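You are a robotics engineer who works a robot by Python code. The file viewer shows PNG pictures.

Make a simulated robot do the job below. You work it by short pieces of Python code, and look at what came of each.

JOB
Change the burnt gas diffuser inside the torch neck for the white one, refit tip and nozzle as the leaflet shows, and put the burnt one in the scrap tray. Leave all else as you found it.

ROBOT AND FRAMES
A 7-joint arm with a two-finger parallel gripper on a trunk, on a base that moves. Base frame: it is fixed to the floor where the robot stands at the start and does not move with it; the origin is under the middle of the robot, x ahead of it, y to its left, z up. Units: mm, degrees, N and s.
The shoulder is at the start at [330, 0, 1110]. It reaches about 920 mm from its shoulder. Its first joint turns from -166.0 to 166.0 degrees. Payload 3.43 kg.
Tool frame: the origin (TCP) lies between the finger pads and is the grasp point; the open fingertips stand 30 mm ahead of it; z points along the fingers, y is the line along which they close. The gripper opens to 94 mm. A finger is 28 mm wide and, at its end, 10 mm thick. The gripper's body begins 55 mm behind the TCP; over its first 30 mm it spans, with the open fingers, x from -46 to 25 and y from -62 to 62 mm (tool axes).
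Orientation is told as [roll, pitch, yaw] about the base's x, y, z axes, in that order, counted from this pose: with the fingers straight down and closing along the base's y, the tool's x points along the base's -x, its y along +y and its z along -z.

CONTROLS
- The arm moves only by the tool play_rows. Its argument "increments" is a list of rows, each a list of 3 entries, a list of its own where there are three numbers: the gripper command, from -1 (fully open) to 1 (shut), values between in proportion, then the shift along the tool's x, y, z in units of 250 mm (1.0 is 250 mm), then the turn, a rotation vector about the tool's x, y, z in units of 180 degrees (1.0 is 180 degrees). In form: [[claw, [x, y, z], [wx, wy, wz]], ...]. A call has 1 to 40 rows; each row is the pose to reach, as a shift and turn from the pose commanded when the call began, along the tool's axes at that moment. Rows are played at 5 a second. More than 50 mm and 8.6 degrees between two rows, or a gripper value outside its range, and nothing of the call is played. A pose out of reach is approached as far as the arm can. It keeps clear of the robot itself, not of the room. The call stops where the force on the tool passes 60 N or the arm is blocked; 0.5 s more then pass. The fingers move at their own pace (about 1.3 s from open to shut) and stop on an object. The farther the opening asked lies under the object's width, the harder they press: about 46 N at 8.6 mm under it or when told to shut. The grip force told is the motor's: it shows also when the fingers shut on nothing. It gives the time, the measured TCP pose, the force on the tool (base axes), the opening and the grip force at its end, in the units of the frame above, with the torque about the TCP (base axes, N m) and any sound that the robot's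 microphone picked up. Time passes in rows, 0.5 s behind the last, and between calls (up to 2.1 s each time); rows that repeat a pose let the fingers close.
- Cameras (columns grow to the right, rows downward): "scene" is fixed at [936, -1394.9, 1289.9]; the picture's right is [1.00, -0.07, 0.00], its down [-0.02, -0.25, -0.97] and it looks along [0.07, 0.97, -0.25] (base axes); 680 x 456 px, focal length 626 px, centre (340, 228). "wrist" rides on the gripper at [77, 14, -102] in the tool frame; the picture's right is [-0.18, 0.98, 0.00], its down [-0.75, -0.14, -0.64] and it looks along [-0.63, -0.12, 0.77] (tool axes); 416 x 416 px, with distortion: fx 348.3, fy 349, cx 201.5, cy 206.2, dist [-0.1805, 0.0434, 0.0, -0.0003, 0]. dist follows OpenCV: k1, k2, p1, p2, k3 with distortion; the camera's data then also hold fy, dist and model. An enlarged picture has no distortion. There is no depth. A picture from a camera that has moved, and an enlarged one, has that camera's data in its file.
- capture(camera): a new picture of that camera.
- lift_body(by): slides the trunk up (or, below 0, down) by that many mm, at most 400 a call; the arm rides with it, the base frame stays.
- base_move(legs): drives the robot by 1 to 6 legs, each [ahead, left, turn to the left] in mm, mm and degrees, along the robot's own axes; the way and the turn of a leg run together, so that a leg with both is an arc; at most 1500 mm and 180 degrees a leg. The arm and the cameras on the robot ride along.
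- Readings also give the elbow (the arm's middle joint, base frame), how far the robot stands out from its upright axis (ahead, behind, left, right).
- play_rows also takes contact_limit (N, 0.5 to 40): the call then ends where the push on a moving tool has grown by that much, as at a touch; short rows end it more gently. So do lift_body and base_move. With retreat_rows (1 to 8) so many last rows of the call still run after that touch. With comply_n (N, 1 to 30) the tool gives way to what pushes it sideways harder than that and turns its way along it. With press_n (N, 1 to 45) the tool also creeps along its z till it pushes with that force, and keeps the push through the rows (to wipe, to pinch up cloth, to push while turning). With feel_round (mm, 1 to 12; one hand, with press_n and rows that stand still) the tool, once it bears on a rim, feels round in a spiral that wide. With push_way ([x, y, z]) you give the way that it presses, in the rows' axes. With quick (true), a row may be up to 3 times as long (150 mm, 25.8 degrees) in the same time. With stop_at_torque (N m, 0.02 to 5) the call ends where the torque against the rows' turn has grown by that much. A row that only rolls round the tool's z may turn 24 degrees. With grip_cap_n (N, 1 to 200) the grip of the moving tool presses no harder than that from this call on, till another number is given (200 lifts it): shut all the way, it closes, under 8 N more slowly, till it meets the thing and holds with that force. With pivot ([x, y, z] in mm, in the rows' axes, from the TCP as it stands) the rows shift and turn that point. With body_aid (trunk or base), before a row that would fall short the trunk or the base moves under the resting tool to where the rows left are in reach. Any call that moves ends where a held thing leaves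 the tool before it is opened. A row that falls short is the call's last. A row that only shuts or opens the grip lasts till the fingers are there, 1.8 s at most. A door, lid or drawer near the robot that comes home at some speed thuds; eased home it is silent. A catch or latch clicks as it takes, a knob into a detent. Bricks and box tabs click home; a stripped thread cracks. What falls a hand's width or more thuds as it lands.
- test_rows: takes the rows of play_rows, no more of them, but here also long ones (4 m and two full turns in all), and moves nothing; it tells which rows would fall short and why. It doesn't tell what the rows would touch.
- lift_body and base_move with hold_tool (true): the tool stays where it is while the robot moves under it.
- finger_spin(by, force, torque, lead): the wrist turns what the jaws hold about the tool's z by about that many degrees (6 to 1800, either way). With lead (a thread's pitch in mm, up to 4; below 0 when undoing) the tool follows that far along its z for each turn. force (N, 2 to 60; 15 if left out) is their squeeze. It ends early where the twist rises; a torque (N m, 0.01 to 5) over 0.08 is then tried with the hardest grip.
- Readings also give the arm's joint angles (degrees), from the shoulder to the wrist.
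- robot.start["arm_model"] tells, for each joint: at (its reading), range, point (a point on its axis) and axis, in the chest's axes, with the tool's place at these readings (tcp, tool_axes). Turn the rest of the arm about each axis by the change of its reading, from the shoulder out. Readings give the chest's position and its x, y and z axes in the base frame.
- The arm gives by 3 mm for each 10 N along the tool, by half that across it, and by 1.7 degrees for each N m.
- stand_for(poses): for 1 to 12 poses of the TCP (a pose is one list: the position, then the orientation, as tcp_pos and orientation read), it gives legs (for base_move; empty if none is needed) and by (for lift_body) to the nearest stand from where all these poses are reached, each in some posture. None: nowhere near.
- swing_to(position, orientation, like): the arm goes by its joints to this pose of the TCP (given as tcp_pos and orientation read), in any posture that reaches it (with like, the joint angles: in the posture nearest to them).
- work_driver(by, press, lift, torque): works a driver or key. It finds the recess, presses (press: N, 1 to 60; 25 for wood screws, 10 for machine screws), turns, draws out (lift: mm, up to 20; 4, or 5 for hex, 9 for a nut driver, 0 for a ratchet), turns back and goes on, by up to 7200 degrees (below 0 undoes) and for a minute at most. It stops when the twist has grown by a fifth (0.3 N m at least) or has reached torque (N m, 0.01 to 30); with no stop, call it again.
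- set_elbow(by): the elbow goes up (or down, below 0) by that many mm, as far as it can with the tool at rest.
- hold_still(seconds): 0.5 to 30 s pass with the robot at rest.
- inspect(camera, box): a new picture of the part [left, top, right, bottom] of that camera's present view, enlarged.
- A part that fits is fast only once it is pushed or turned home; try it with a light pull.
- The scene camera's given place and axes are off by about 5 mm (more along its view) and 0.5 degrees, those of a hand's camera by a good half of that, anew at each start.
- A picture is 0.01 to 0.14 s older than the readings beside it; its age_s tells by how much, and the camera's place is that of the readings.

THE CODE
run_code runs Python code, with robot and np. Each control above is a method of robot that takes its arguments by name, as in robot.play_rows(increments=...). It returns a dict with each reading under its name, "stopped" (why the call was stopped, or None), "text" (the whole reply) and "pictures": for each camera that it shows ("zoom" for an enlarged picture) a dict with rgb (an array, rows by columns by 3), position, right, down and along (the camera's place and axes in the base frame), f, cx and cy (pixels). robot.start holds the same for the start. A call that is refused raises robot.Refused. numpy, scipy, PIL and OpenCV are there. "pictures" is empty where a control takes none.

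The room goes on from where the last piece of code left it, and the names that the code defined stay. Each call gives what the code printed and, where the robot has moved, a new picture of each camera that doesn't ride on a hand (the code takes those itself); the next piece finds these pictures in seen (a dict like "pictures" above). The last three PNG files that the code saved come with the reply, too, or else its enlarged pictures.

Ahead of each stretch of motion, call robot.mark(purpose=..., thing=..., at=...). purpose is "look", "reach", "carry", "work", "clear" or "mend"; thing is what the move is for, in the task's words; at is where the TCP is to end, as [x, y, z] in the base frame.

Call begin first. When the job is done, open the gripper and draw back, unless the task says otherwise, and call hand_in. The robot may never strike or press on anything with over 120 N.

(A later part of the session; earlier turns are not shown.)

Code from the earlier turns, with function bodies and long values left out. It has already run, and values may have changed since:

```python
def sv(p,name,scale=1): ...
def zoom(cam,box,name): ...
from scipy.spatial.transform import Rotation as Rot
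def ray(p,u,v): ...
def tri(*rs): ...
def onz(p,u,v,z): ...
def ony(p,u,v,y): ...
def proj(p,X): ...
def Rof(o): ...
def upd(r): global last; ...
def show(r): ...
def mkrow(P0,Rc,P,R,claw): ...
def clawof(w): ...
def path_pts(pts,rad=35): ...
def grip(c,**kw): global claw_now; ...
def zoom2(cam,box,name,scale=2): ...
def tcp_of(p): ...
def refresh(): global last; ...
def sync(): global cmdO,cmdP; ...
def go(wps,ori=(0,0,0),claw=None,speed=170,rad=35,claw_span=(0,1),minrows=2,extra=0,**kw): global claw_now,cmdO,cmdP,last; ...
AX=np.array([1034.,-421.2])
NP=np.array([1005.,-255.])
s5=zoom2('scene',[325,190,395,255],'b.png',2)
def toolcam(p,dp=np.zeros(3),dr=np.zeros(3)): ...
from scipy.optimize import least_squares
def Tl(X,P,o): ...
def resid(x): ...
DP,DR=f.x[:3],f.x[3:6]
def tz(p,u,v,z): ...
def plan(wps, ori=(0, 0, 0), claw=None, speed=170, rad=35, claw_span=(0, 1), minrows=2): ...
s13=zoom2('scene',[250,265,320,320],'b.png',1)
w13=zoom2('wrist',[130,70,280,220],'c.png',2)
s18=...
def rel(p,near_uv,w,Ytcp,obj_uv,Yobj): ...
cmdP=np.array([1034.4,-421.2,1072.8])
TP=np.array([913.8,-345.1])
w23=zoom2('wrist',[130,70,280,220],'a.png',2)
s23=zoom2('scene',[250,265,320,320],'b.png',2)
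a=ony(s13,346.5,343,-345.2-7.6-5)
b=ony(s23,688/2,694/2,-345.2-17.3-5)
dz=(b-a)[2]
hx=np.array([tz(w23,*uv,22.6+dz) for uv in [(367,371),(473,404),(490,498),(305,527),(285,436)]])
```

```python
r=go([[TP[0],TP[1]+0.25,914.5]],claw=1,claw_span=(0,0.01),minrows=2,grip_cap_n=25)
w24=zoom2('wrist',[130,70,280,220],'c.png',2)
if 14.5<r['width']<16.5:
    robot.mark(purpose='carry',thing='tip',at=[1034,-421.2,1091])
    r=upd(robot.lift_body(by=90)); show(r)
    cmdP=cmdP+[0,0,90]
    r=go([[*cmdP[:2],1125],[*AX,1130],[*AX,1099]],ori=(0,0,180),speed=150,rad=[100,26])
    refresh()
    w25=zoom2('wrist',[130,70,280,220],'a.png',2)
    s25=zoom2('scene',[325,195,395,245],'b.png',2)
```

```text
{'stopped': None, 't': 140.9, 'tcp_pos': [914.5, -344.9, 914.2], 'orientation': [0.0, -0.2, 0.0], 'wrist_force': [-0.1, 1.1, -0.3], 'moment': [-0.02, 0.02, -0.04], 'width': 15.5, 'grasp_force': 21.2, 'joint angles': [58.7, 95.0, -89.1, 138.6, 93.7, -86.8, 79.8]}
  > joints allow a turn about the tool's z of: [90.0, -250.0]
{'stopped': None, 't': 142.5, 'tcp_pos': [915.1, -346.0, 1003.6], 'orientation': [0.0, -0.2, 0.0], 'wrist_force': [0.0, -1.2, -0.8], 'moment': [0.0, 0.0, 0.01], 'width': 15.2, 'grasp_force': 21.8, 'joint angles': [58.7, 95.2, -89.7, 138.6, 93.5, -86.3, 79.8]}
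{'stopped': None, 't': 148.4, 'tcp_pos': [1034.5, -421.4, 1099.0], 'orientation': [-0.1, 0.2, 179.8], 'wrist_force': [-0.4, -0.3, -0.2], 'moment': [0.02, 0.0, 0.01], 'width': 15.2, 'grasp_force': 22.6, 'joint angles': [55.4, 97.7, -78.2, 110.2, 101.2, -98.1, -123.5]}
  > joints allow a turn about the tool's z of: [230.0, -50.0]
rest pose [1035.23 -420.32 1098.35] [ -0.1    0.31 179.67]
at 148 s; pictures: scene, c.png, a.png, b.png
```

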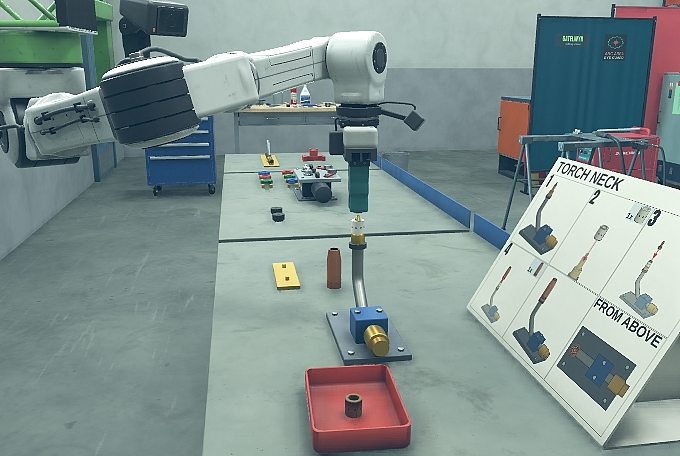

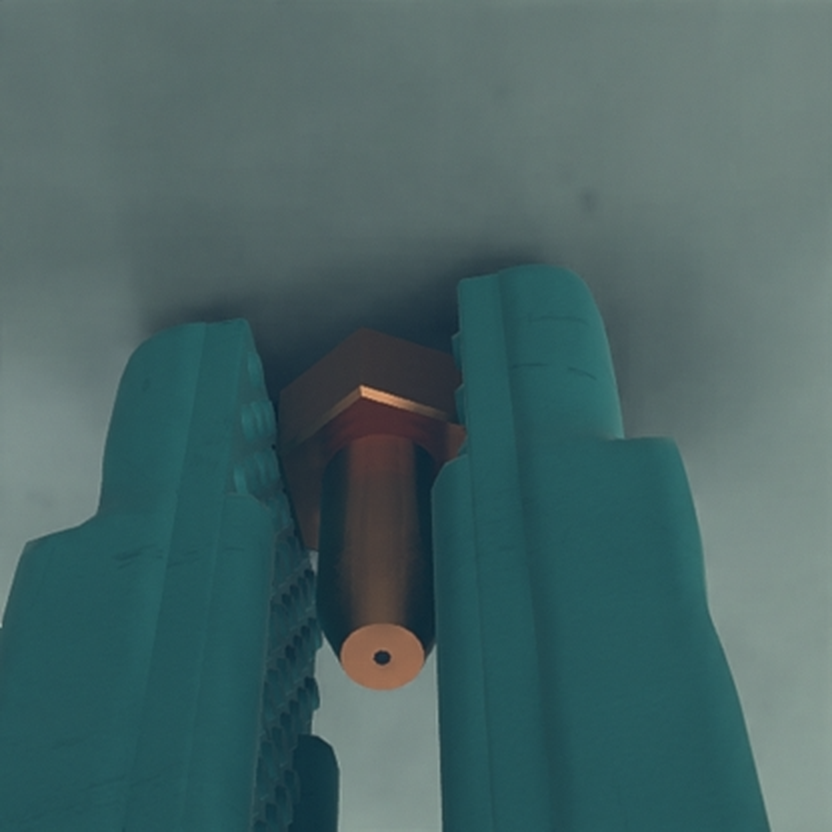

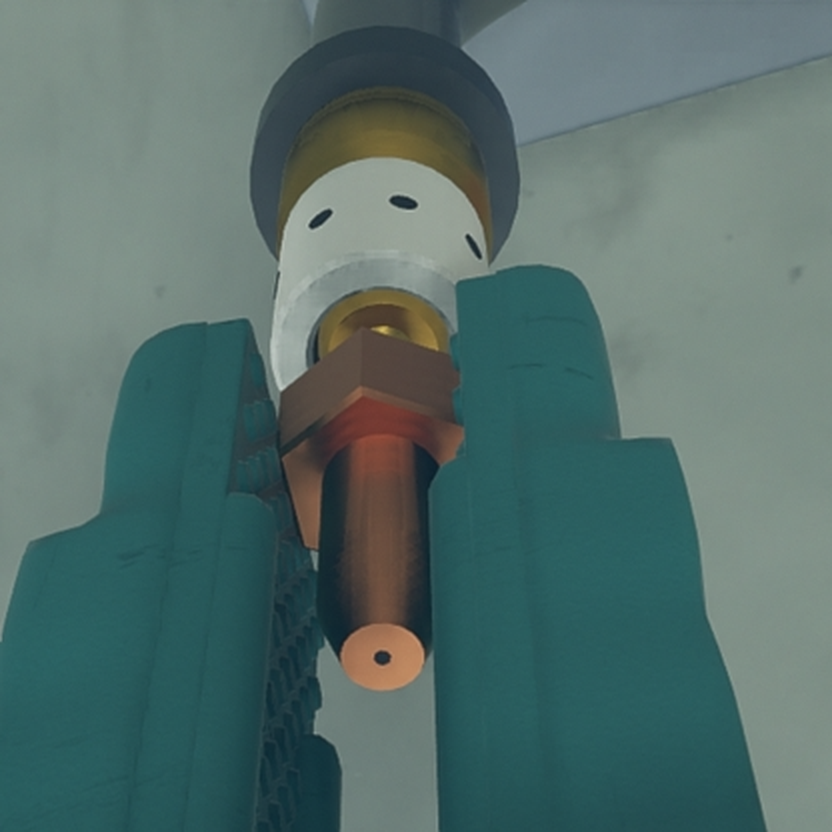

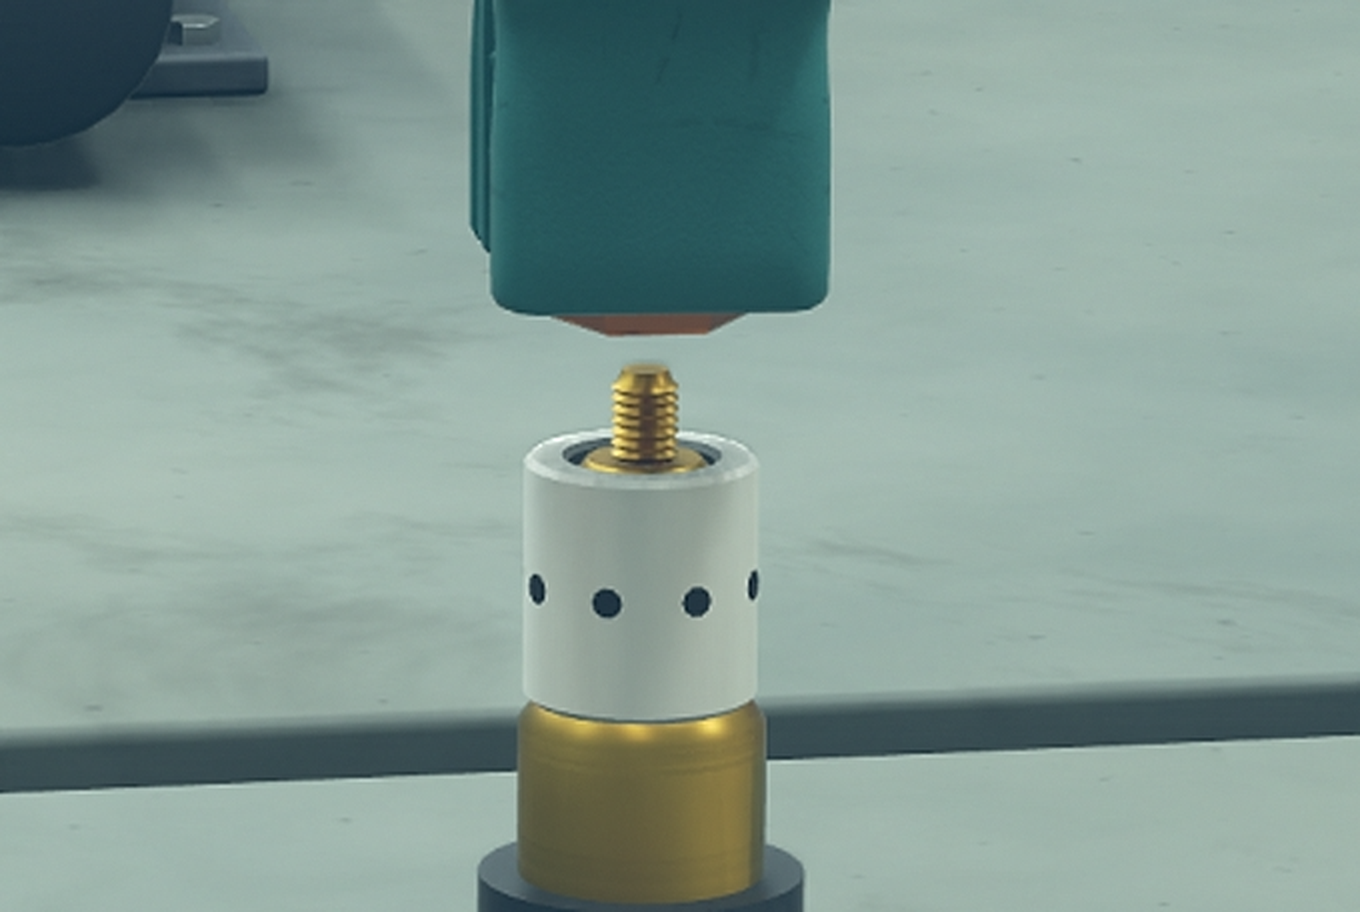

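```python
print(proj(toolcam(w25,DP,DR),[0,0,46.7])*2, tz(w25,382,657,-0.3),tz(w25,361,388,22.9),tz(w25,364,327,33.2))
cmdP=np.array([AX[0]+0.2,AX[1]-0.1,1099.1]); cmdO=np.array([-0.08,0.15,179.9])
r=go([[*AX,1096],[*AX,1087]],ori=(0,0,180),speed=7,rad=2,contact_limit=3.5)
refresh()
w26=zoom2('wrist',[130,70,280,220],'a.png',2)
s26=zoom2('scene',[325,195,395,245],'b.png',2)
```

```text
[384.4  346.46] [ 0.03 -0.06 -0.3 ] [ 8.99 -0.08 22.9 ] [ 8.94  0.04 33.2 ]
{'stopped': "stopped in row 9: the force on the tool changed by as much as was asked; the commanded pose now lies on the row's line, as far along as the tool got", 't': 150.7, 'tcp_pos': [1033.4, -421.3, 1091.6], 'orientation': [-0.1, 0.2, 179.8], 'wrist_force': [-0.8, 0.1, -1.3], 'moment': [0.03, 0.0, 0.01], 'width': 15.2, 'grasp_force': 22.6, 'joint angles': [55.6, 96.8, -78.8, 110.7, 100.3, -97.7, -123.3]}
  > joints allow a turn about the tool's z of: [260.0, -50.0]
  > stopped in row 9: the force on the tool changed by as much as was asked; the commanded pose now lies on the row's line, as far along as the tool got
rest pose [1035.64 -420.21 1090.36] [ -0.19   0.32 179.71]
at 151 s; pictures: scene, a.png, b.png
```

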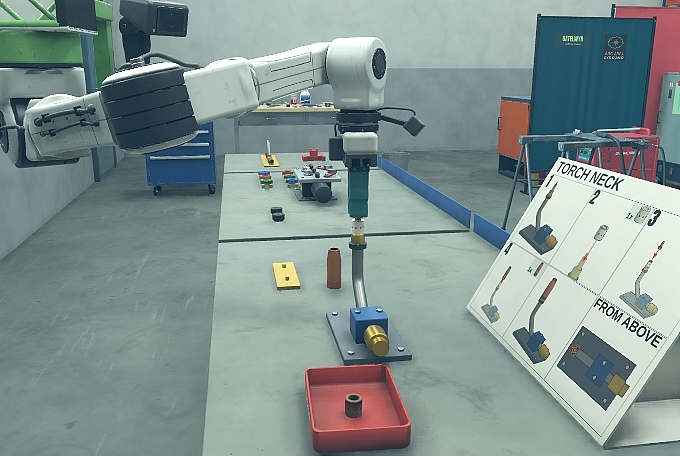

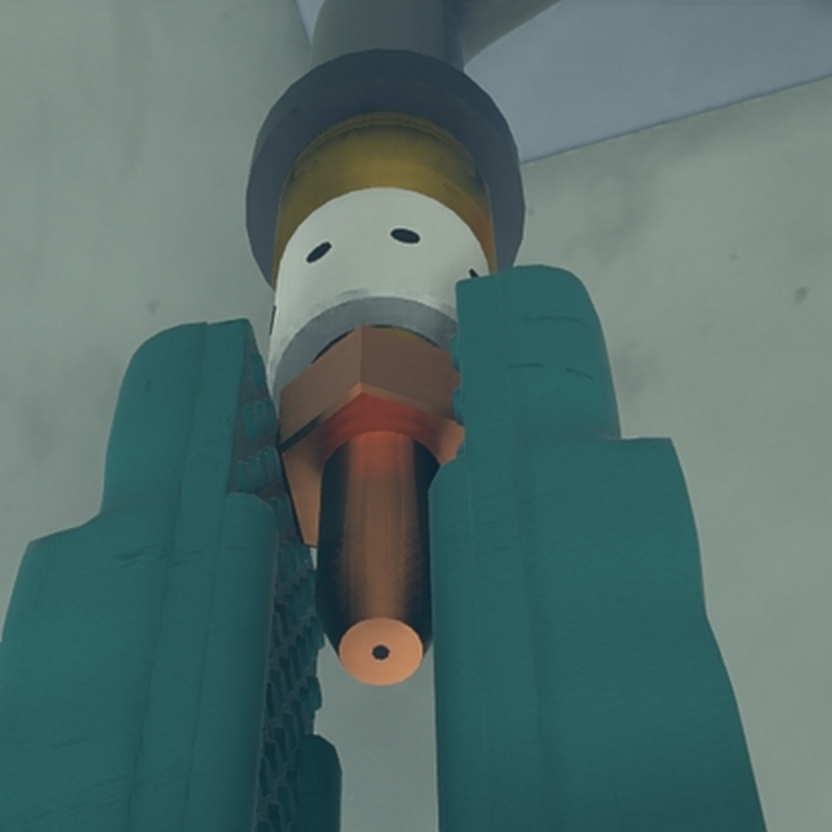

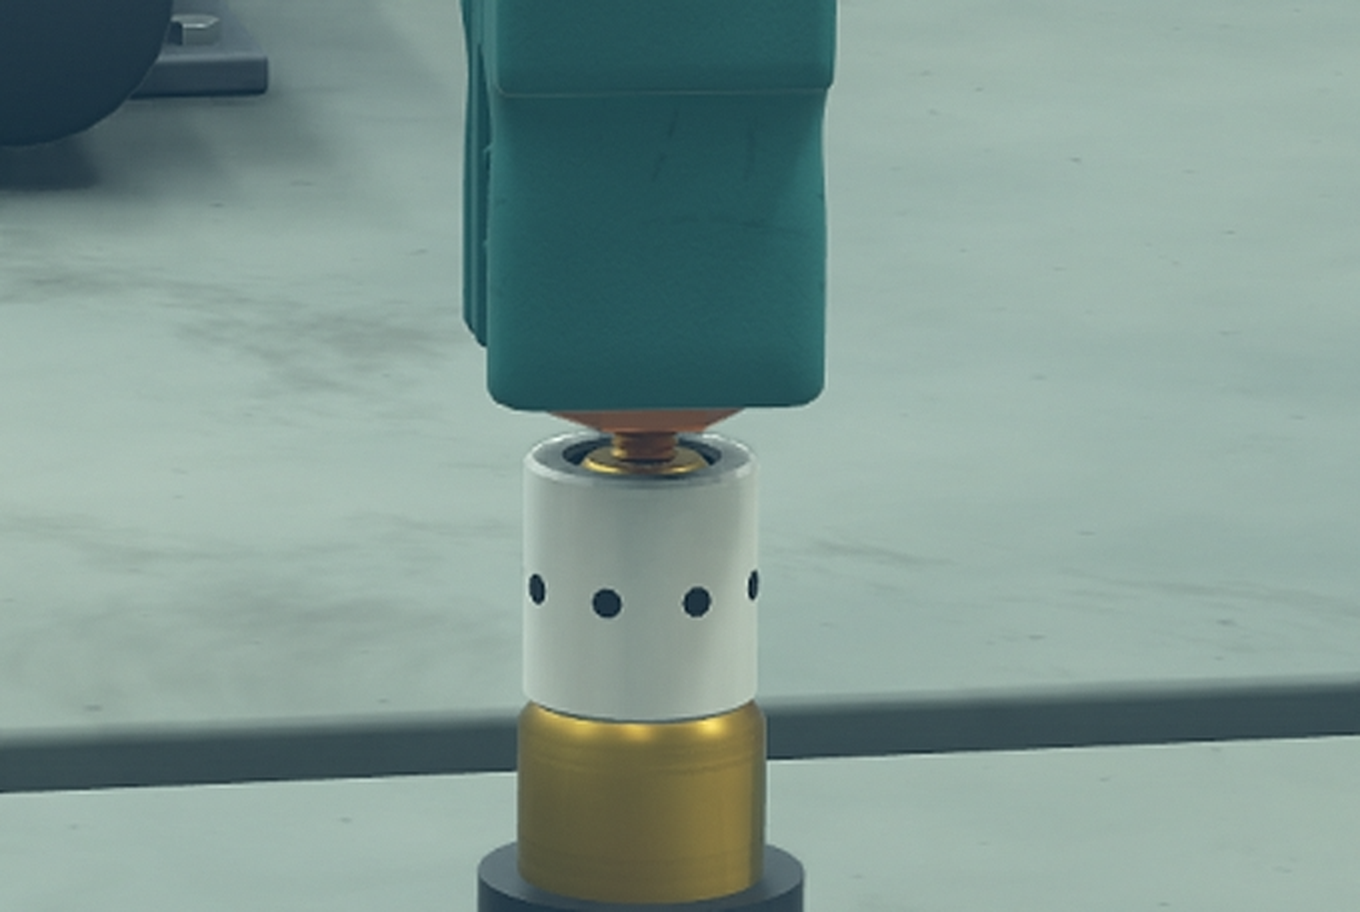

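```python
robot.mark(purpose='work',thing='tip',at=[1034,-421.2,1086.7])
angs=[5,15,30,48,66,84,102,120,138,156,174,192,210,225,235,240]
r=upd(robot.play_rows(increments=[[1.0,[0,0,0],[0,0,a/180]] for a in angs],press_n=3.5,stop_at_torque=0.15)); print(r['text'])
w27=zoom2('wrist',[130,70,280,220],'a.png',2)
s27=zoom2('scene',[325,195,395,245],'b.png',2)
```

```text
t: 154.3
tcp_pos: [1034.8, -422.1, 1088.7]
orientation: [0.2, -0.1, -60.4]
wrist_force: [1.4, 0.6, 1.9]
moment: [0.0, -0.07, 0.0]
width: 15.2
grasp_force: 22.5
joint angles: [56.3, 105.6, -86.0, 110.4, 105.8, -88.2, 114.6]
elbow: [756.5, -630.7, 1294.4]
joints allow a turn about the tool's z of: [60.0, -290.0]
trunk travel left (down, up): [-388.0, 222.0]
robot x, y, heading: [201.7, -353.7, -0.1]
stands out: [887.0, 450.0, 326.0, 353.0]
chest position: [531.4, -353.8, 1193.0]
chest axes: [[1.0, -0.0015, -0.0002], [0.0015, 1.0, 0.0], [0.0002, 0.0, 1.0]]
at 154 s; pictures: scene, a.png, b.png
```

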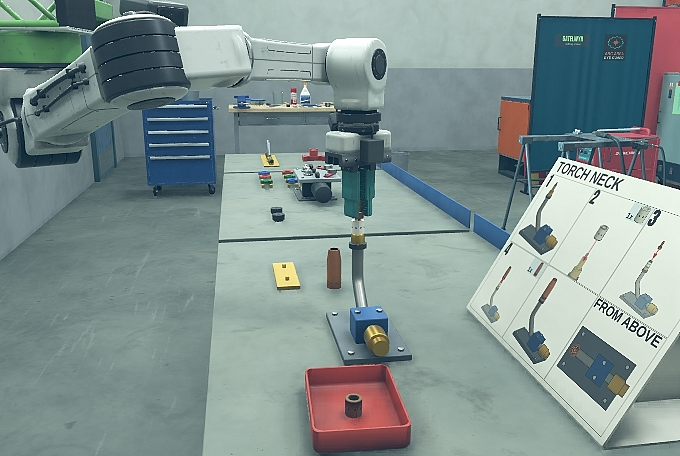

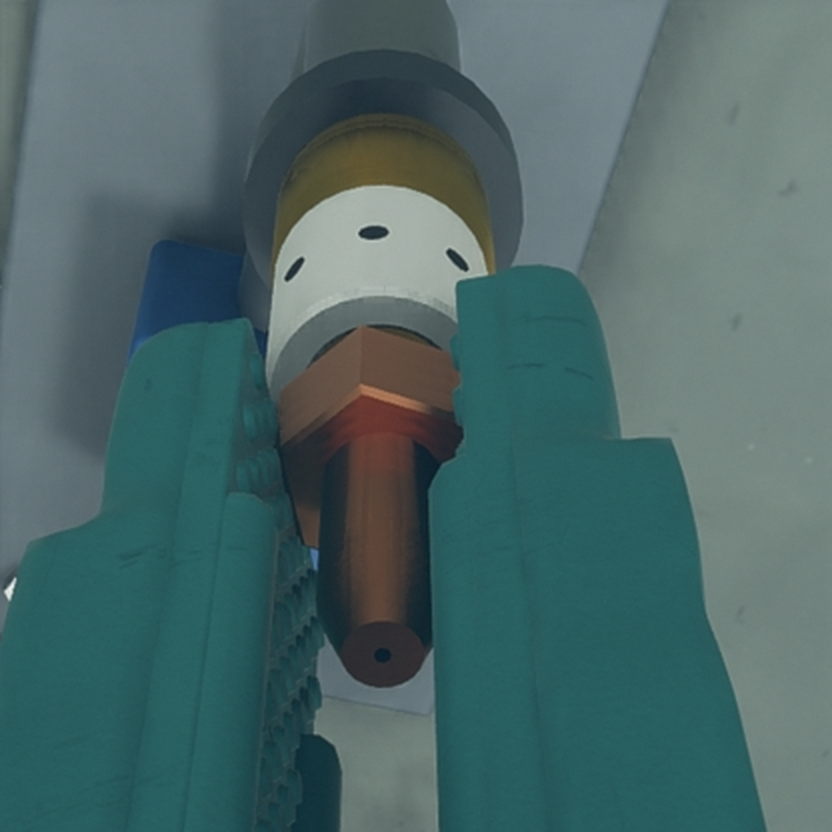

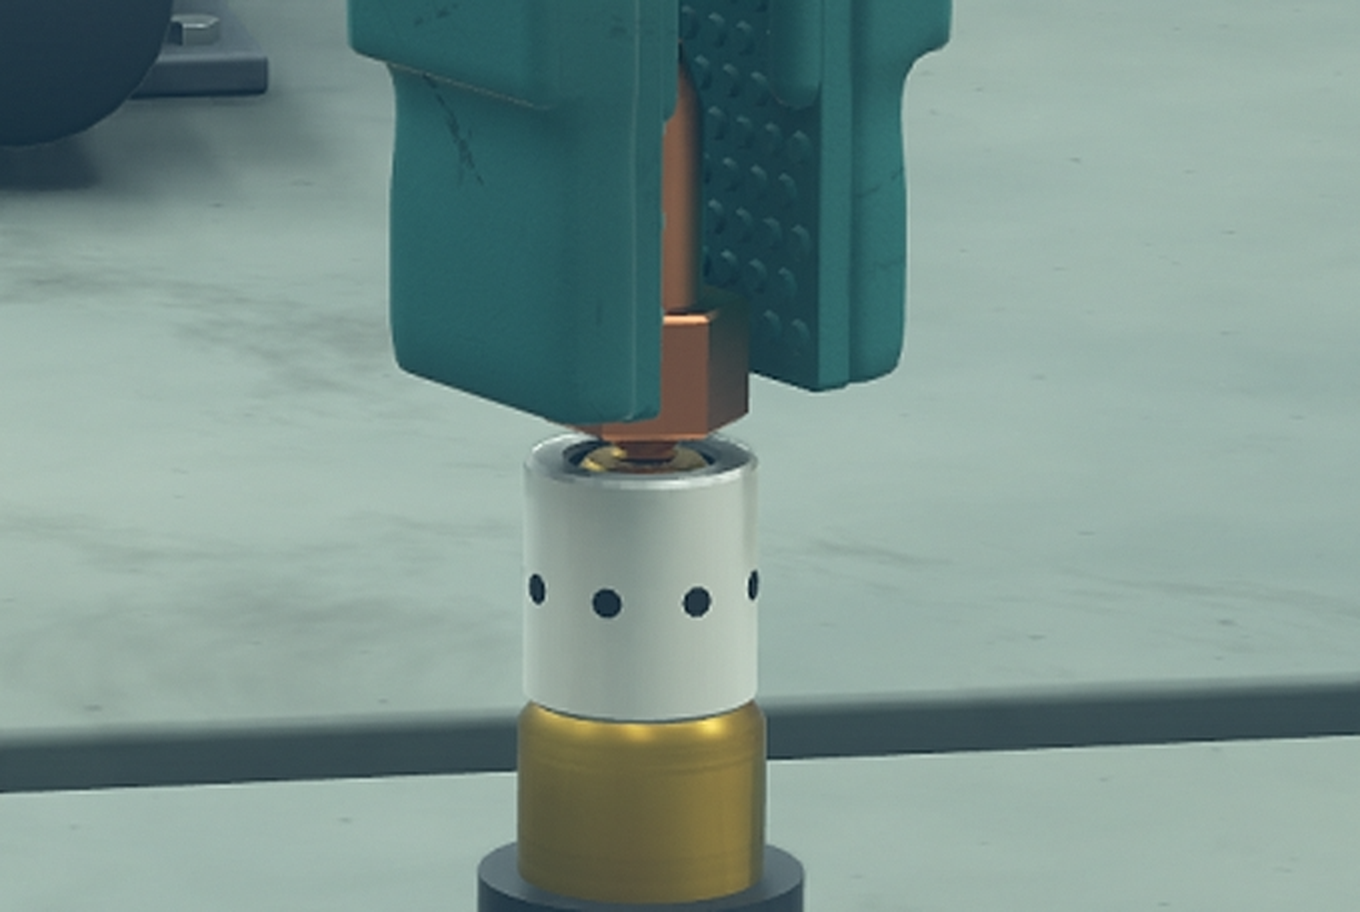

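```python
X=ony(s5,666/2,435.5/2,AX[1]-8); print('hex front edge when tight should be at',proj(s27,X)*2)
r=upd(robot.finger_spin(by=1500,force=20,torque=0.4,lead=1.0)); print(r['text'])
refresh()
w28=zoom2('wrist',[130,70,280,220],'a.png',2)
s28=zoom2('scene',[325,195,395,245],'b.png',2)
```

```text
hex front edge when tight should be at [661.84 474.34]
t: 212.7
tcp_pos: [1033.5, -420.8, 1086.3]
orientation: [-0.1, -0.3, -24.9]
wrist_force: [-0.7, 0.1, 0.4]
mean force: [-0.37, -0.12, 0.31]
moment: [0.03, 0.03, 0.01]
width: 24.8
grasp_force: 0.1
joint angles: [50.7, 80.4, -65.5, 111.2, 89.2, -116.3, 82.8]
elbow: [791.3, -617.7, 1146.2]
trunk travel left (down, up): [-388.0, 222.0]
robot x, y, heading: [201.7, -353.7, -0.1]
stands out: [881.0, 450.0, 326.0, 346.0]
chest position: [531.5, -353.9, 1193.0]
chest axes: [[1.0, -0.0015, -0.0002], [0.0015, 1.0, 0.0], [0.0002, 0.0, 1.0]]
fingers rolled: 1218.0
strokes: 9
stopped: the twist at the wrist rose to the torque asked for
rest pose [1033.09 -421.01 1086.03] [ -0.22  -0.11 -24.88]
at 213 s; pictures: scene, a.png, b.png
```

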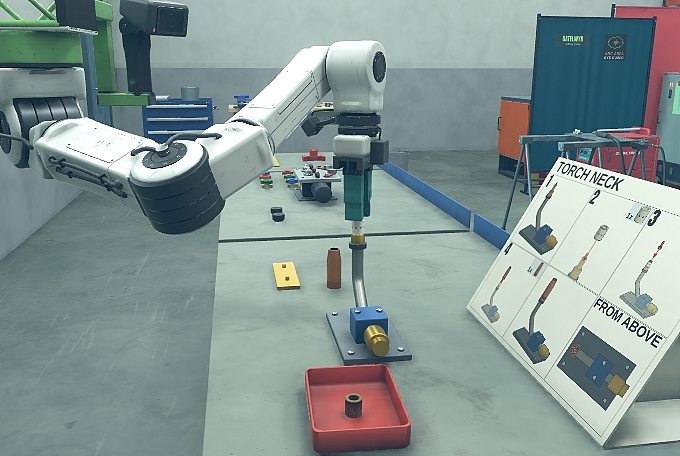

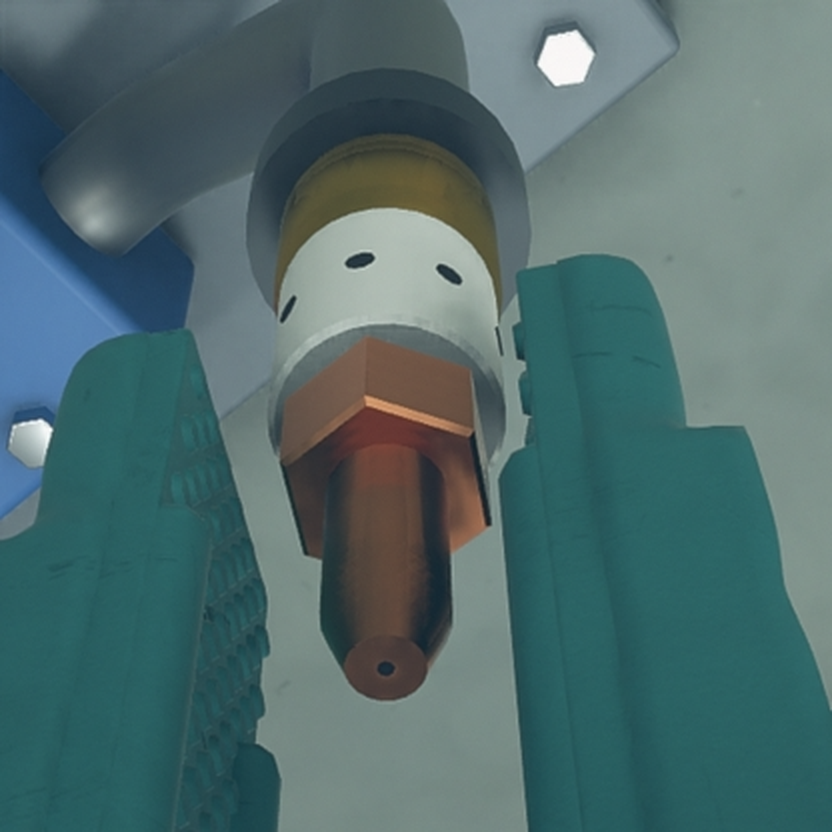

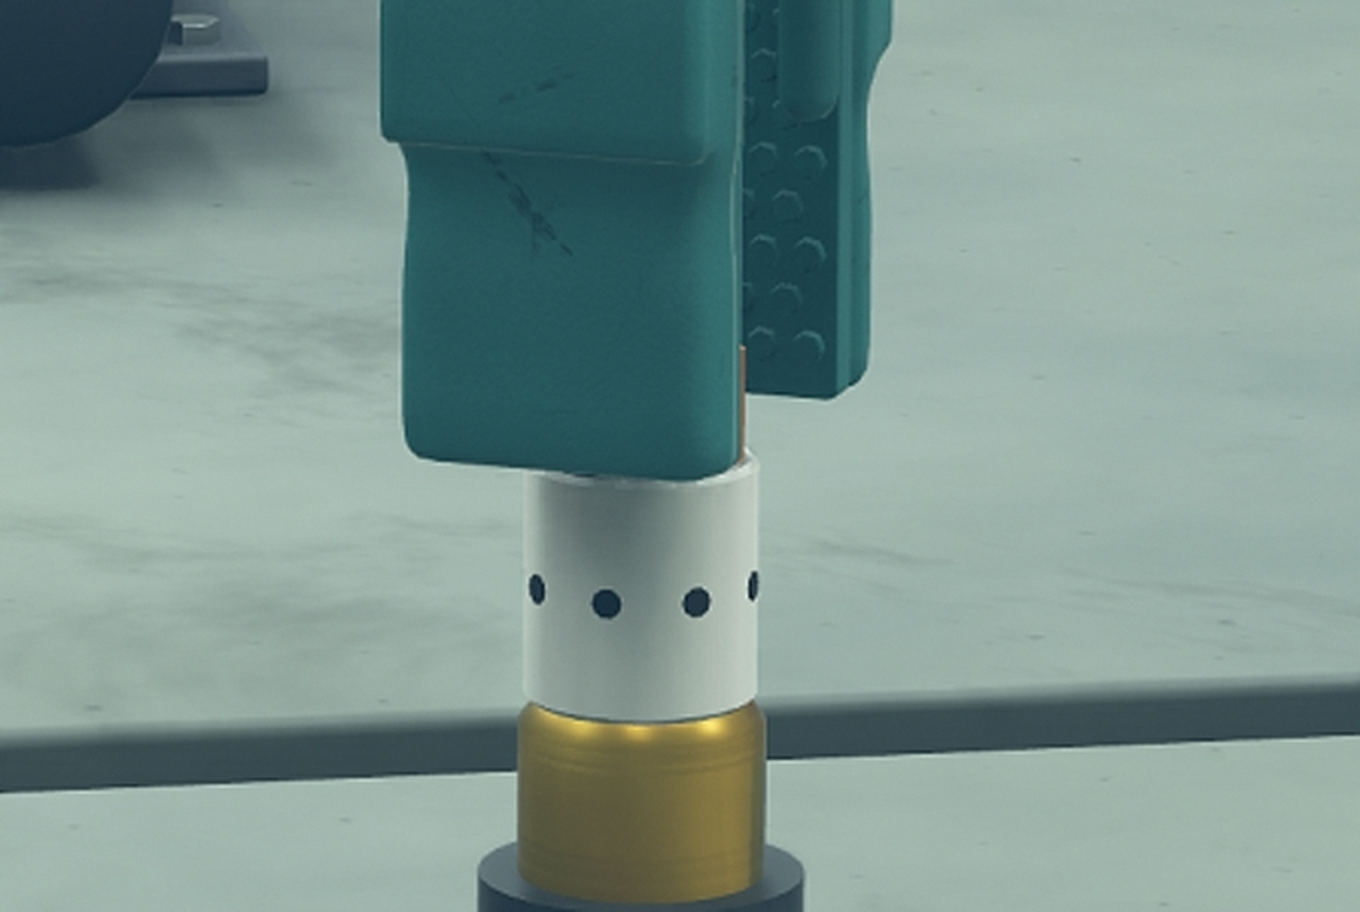

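```python
M=robot.start['arm_model']
def fk(q):
    pts=np.array(M['point'],float); ax=np.array(M['axis'],float); t=np.array(M['tcp'],float); R=np.array(M['tool_axes'],float).T
    for i in range(7):
        Ri=Rot.from_rotvec(ax[i]/np.linalg.norm(ax[i])*(q[i]-M['at'][i]),degrees=True).as_matrix()
        pts[i+1:]=(pts[i+1:]-pts[i])@Ri.T+pts[i]; ax[i+1:]=ax[i+1:]@Ri.T; t=Ri@(t-pts[i])+pts[i]; R=Ri@R
    return pts,t,R
ch=np.array([531.5,-353.9,1193.]); q0=np.array([50.7, 80.4, -65.5, 111.2, 89.2, -116.3, 82.8])
pts,t,R=fk(q0); print(pts+ch,t+ch)
def segd(a,b,c,d):
    A=a+np.linspace(0,1,60)[:,None]*(b-a);B=c+np.linspace(0,1,30)[:,None]*(d-c); return np.linalg.norm(A[:,None]-B[None],axis=2).min()
for q6 in (-115,-105,-95,-85):
    def res(q):
        pts,t,R=fk(q); return np.r_[t+ch-[1005,-255,924],Rot.from_matrix(R@Rof([0,0,0]).T).as_rotvec(degrees=True)*5,(q[5]-q6)]
    q=least_squares(res,q0).x; pts,t,R=fk(q); pts=pts+ch
    print(q6,q,'elbow',pts[3],'clear',segd(pts[4],pts[5],np.array([*AX,900]),np.array([*AX,1087])))
```

```text
[[ 531.4  -353.8  1293.3 ]
 [ 531.4  -353.81 1193.3 ]
 [ 600.88 -438.77 1174.73]
 [ 791.09 -617.34 1146.73]
 [ 872.73 -556.59 1192.91]
 [1033.08 -419.79 1292.01]
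 [1033.34 -420.17 1222.02]] [1033.87 -420.75 1087.02]
-115 [  35.71   57.96  -75.72  116.34   65.03 -115.     70.9 ] elbow [ 811.92 -510.8  1004.3 ] clear 122.86048997399327
-105 [  38.39   67.51  -83.99  116.84   72.06 -105.     74.88] elbow [ 824.35 -538.5  1055.01] clear 112.6596333000586
-95 [ 39.29  76.86 -91.08 117.13  77.79 -95.    77.44] elbow [ 834.59 -553.55 1108.23] clear 109.83036334419376
-85 [ 38.86  85.99 -97.72 117.3   82.88 -85.    79.02] elbow [ 842.57 -556.96 1162.32] clear 114.77186018407176
at 213 s; pictures: none, as the robot has not moved
```

```python
cmdP=np.array([1033.6,-421.4,1085.9]); cmdO=np.array([-0.15,-0.15,-24.9]); claw_now=clawof(25)
robot.mark(purpose='reach',thing='nozzle',at=[1005,-255,924])
r=go([[*cmdP[:2],1148],[*NP,1110],[*NP,926]],ori=(0,0,0),claw=clawof(48),claw_span=(0,0.5),speed=150,rad=[26,95],grip_cap_n=200)
refresh()
w29=zoom2('wrist',[130,80,280,260],'a.png',2)
s29=zoom2('scene',[300,240,380,300],'b.png',2)
s30=zoom2('scene',[325,190,395,255],'c.png',2)
```

```text
{'stopped': None, 't': 216.5, 'tcp_pos': [1005.7, -255.8, 925.3], 'orientation': [-0.2, -0.1, 0.0], 'wrist_force': [0.3, -0.1, -0.7], 'moment': [-0.04, -0.03, 0.01], 'width': 46.9, 'grasp_force': 0.1, 'joint angles': [38.7, 86.3, -97.3, 117.2, 83.2, -85.4, 78.9]}
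  > joints allow a turn about the tool's z of: [90.0, -250.0]
rest pose [1006.85 -254.39  924.04] [-0.17  0.03 -0.01]
at 217 s; pictures: scene, a.png, b.png, c.png
```

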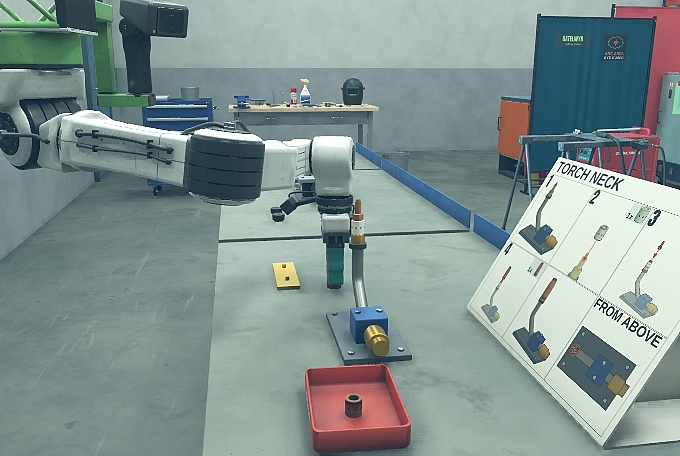

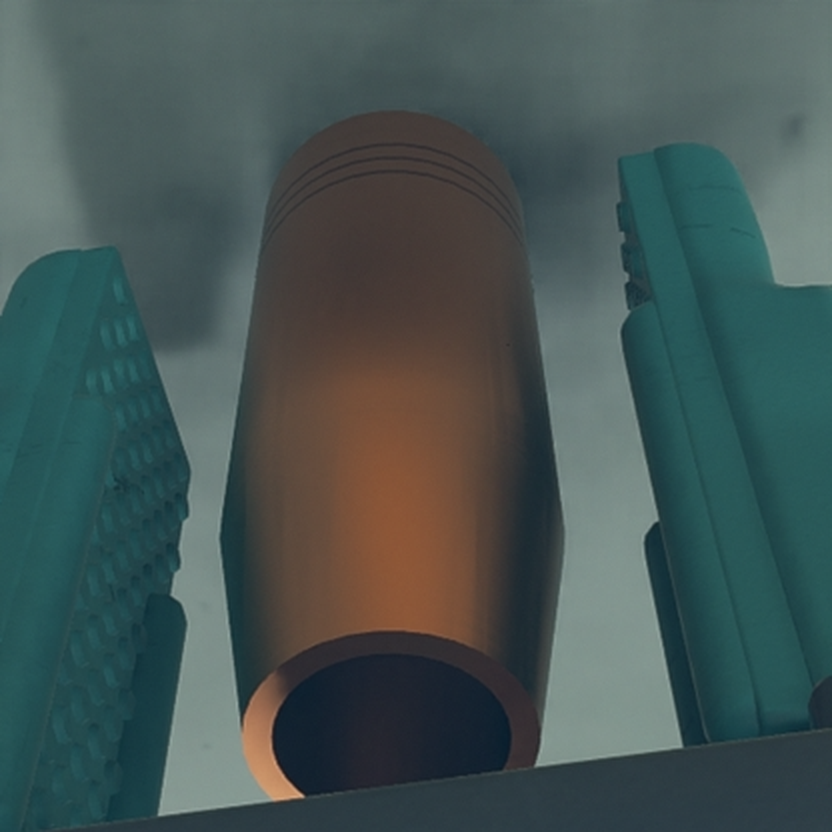

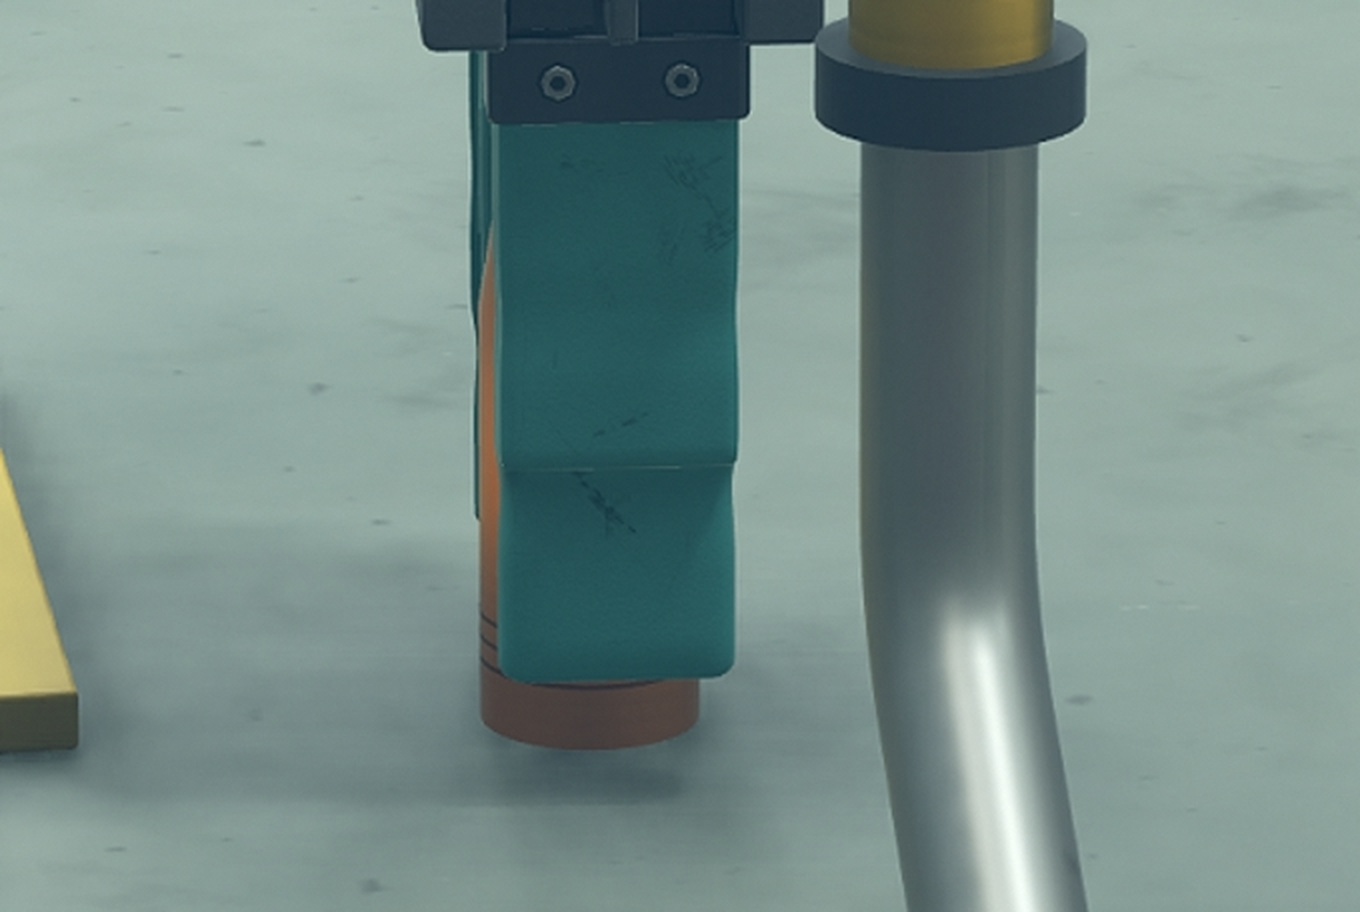

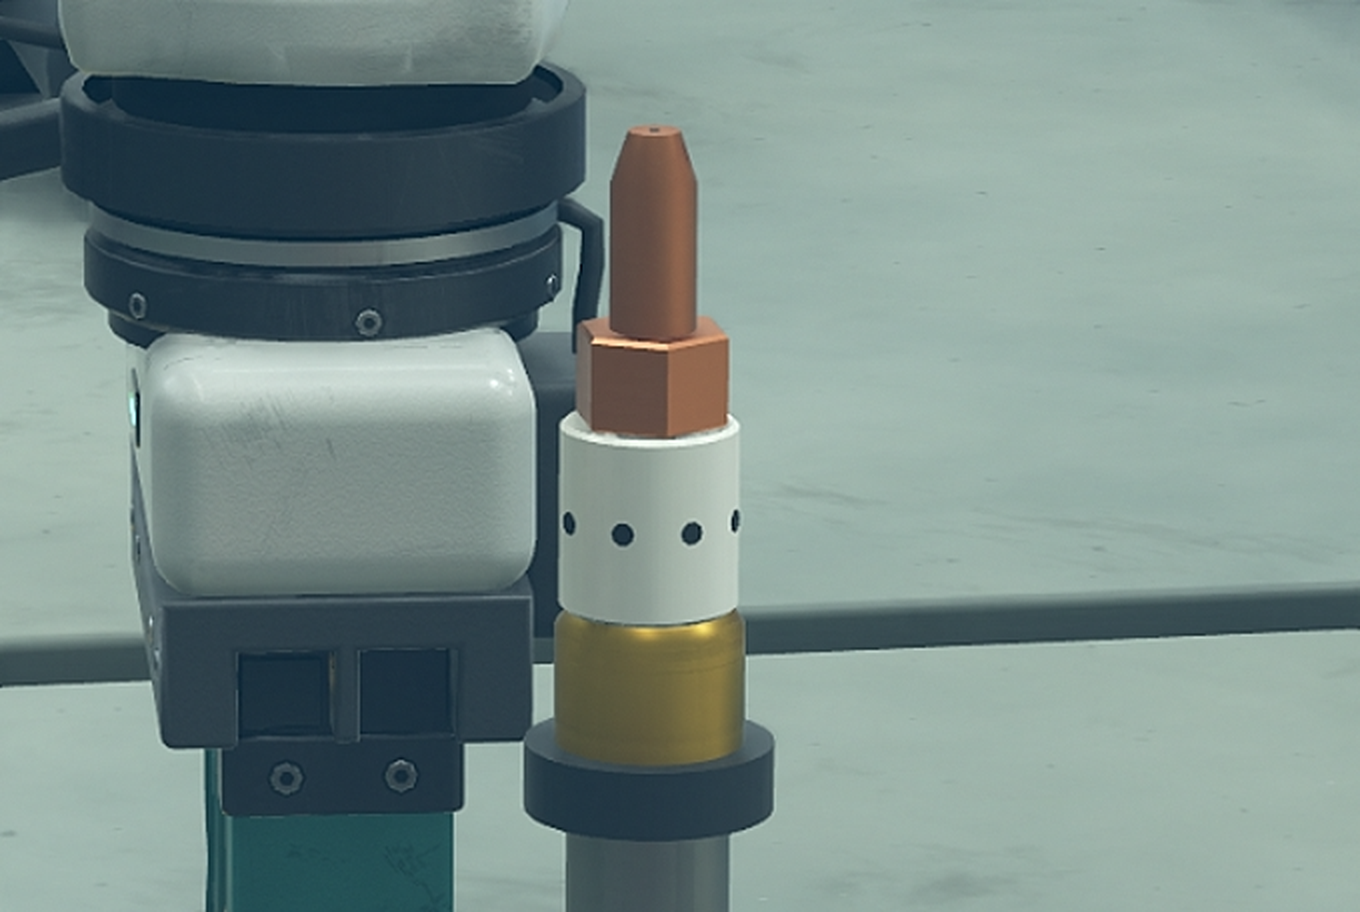

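```python
t=tz(w29,391.5,735,-30.6); print(t,tz(w29,394,225,45))
cmdP=np.array([NP[0]+1.5,NP[1]-float(np.clip(t[1],-1,1)),925.5]); cmdO=np.array([-0.1,0,0.])
r=go([[*NP,925]],claw=1,claw_span=(0,0.01),minrows=4)
w30=zoom2('wrist',[130,80,280,260],'c.png',2)
if 26<r['width']<28.5:
    robot.mark(purpose='carry',thing='nozzle',at=[1034,-421.2,1060])
    r=go([[*NP,1160],[*AX,1172],[*AX,1142]],speed=160,rad=[105,24])
    refresh()
    w31=zoom2('wrist',[130,50,280,200],'a.png',2)
    s31=zoom2('scene',[325,180,395,230],'b.png',2)
```

```text
[  2.72   0.85 -30.6 ] [ 2.66  1.01 45.  ]
{'stopped': None, 't': 218.3, 'tcp_pos': [1004.6, -254.6, 925.3], 'orientation': [-0.1, -0.3, -0.1], 'wrist_force': [0.8, 0.6, 0.4], 'moment': [0.01, -0.09, -0.01], 'width': 27.5, 'grasp_force': 46.0, 'joint angles': [38.7, 86.2, -97.3, 117.6, 82.9, -85.4, 79.3]}
  > joints allow a turn about the tool's z of: [90.0, -250.0]
{'stopped': None, 't': 221.8, 'tcp_pos': [1031.9, -420.5, 1142.7], 'orientation': [-0.2, -0.2, 0.0], 'wrist_force': [0.9, 0.2, -1.6], 'moment': [0.0, 0.01, -0.03], 'width': 27.5, 'grasp_force': 45.7, 'joint angles': [55.1, 102.6, -75.5, 107.7, 106.3, -99.7, 55.4]}
  > joints allow a turn about the tool's z of: [120.0, -230.0]
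rest pose [1031.89 -420.89 1141.87] [-0.33 -0.04  0.05]
at 222 s; pictures: scene, c.png, a.png, b.png
```

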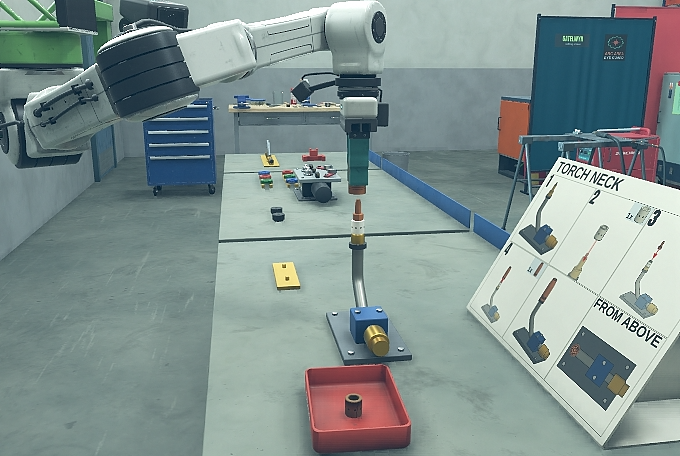

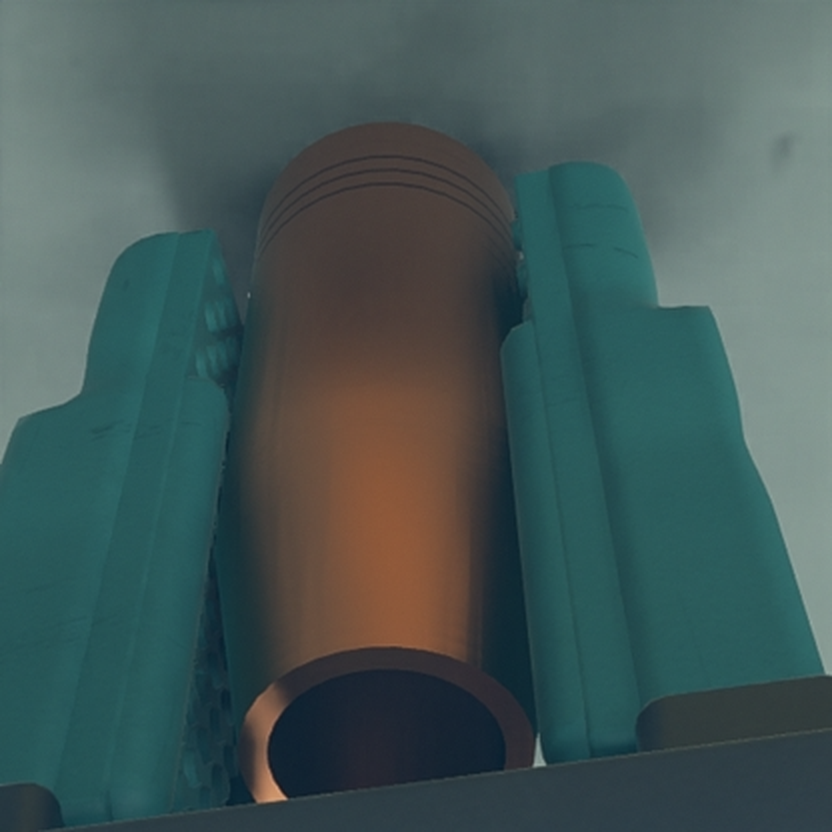

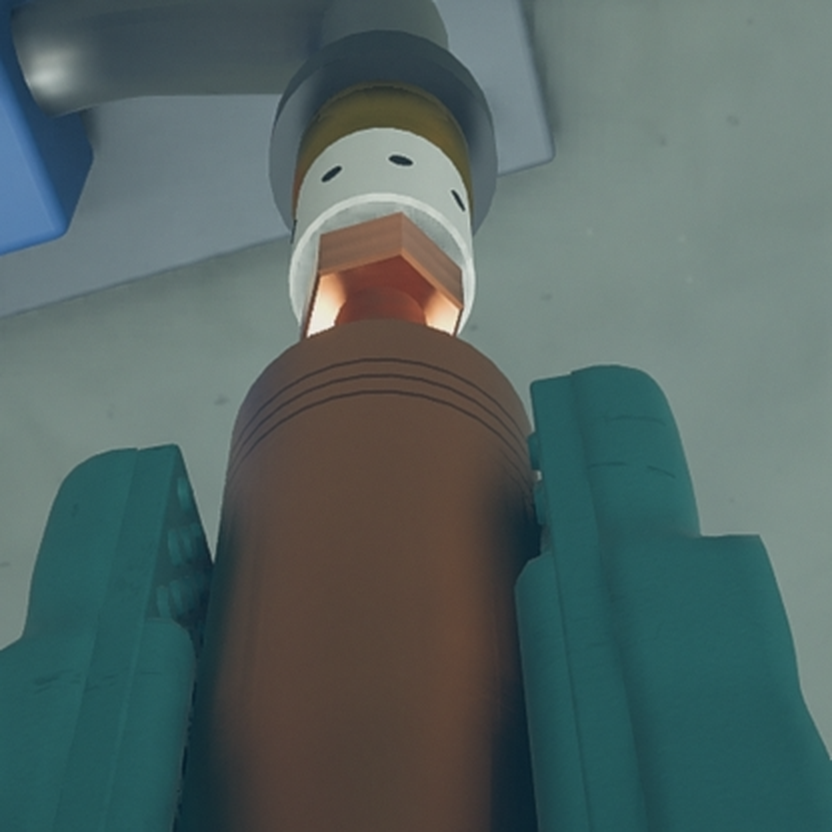

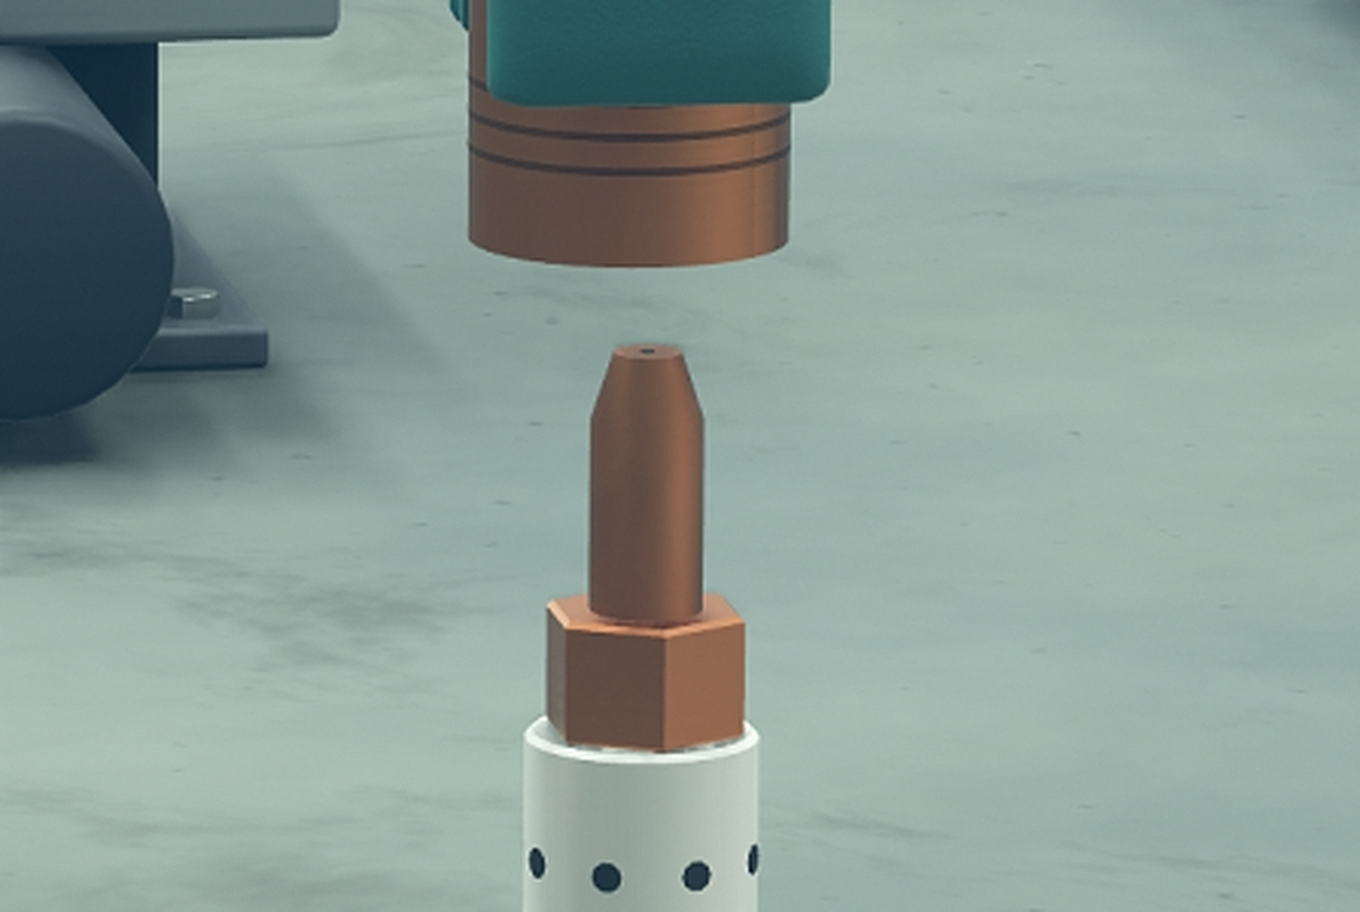

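```python
cmdP=np.array([AX[0]-1.6,AX[1]+0.3,1141.9]); cmdO=np.array([-0.15,-0.05,0.])
r=go([[*AX,1128],[*AX,1057]],speed=30,rad=6,contact_limit=6)
refresh()
w32=zoom2('wrist',[130,80,280,260],'a.png',2)
s32=zoom2('scene',[325,215,395,262],'b.png',2)
```

```text
{'stopped': "stopped in row 17: the force on the tool changed by as much as was asked; the commanded pose now lies on the row's line, as far along as the tool got", 't': 226.1, 'tcp_pos': [1034.3, -421.2, 1068.5], 'orientation': [-0.3, -0.2, 0.0], 'wrist_force': [-0.2, -1.6, -4.2], 'moment': [-0.05, -0.02, -0.02], 'width': 27.5, 'grasp_force': 46.0, 'joint angles': [55.8, 96.4, -81.9, 111.7, 98.5, -95.1, 56.6]}
  > joints allow a turn about the tool's z of: [120.0, -230.0]
  > stopped in row 17: the force on the tool changed by as much as was asked; the commanded pose now lies on the row's line, as far along as the tool got
rest pose [1034.75 -421.53 1068.48] [-0.36 -0.19  0.06]
at 226 s; pictures: scene, a.png, b.png
```

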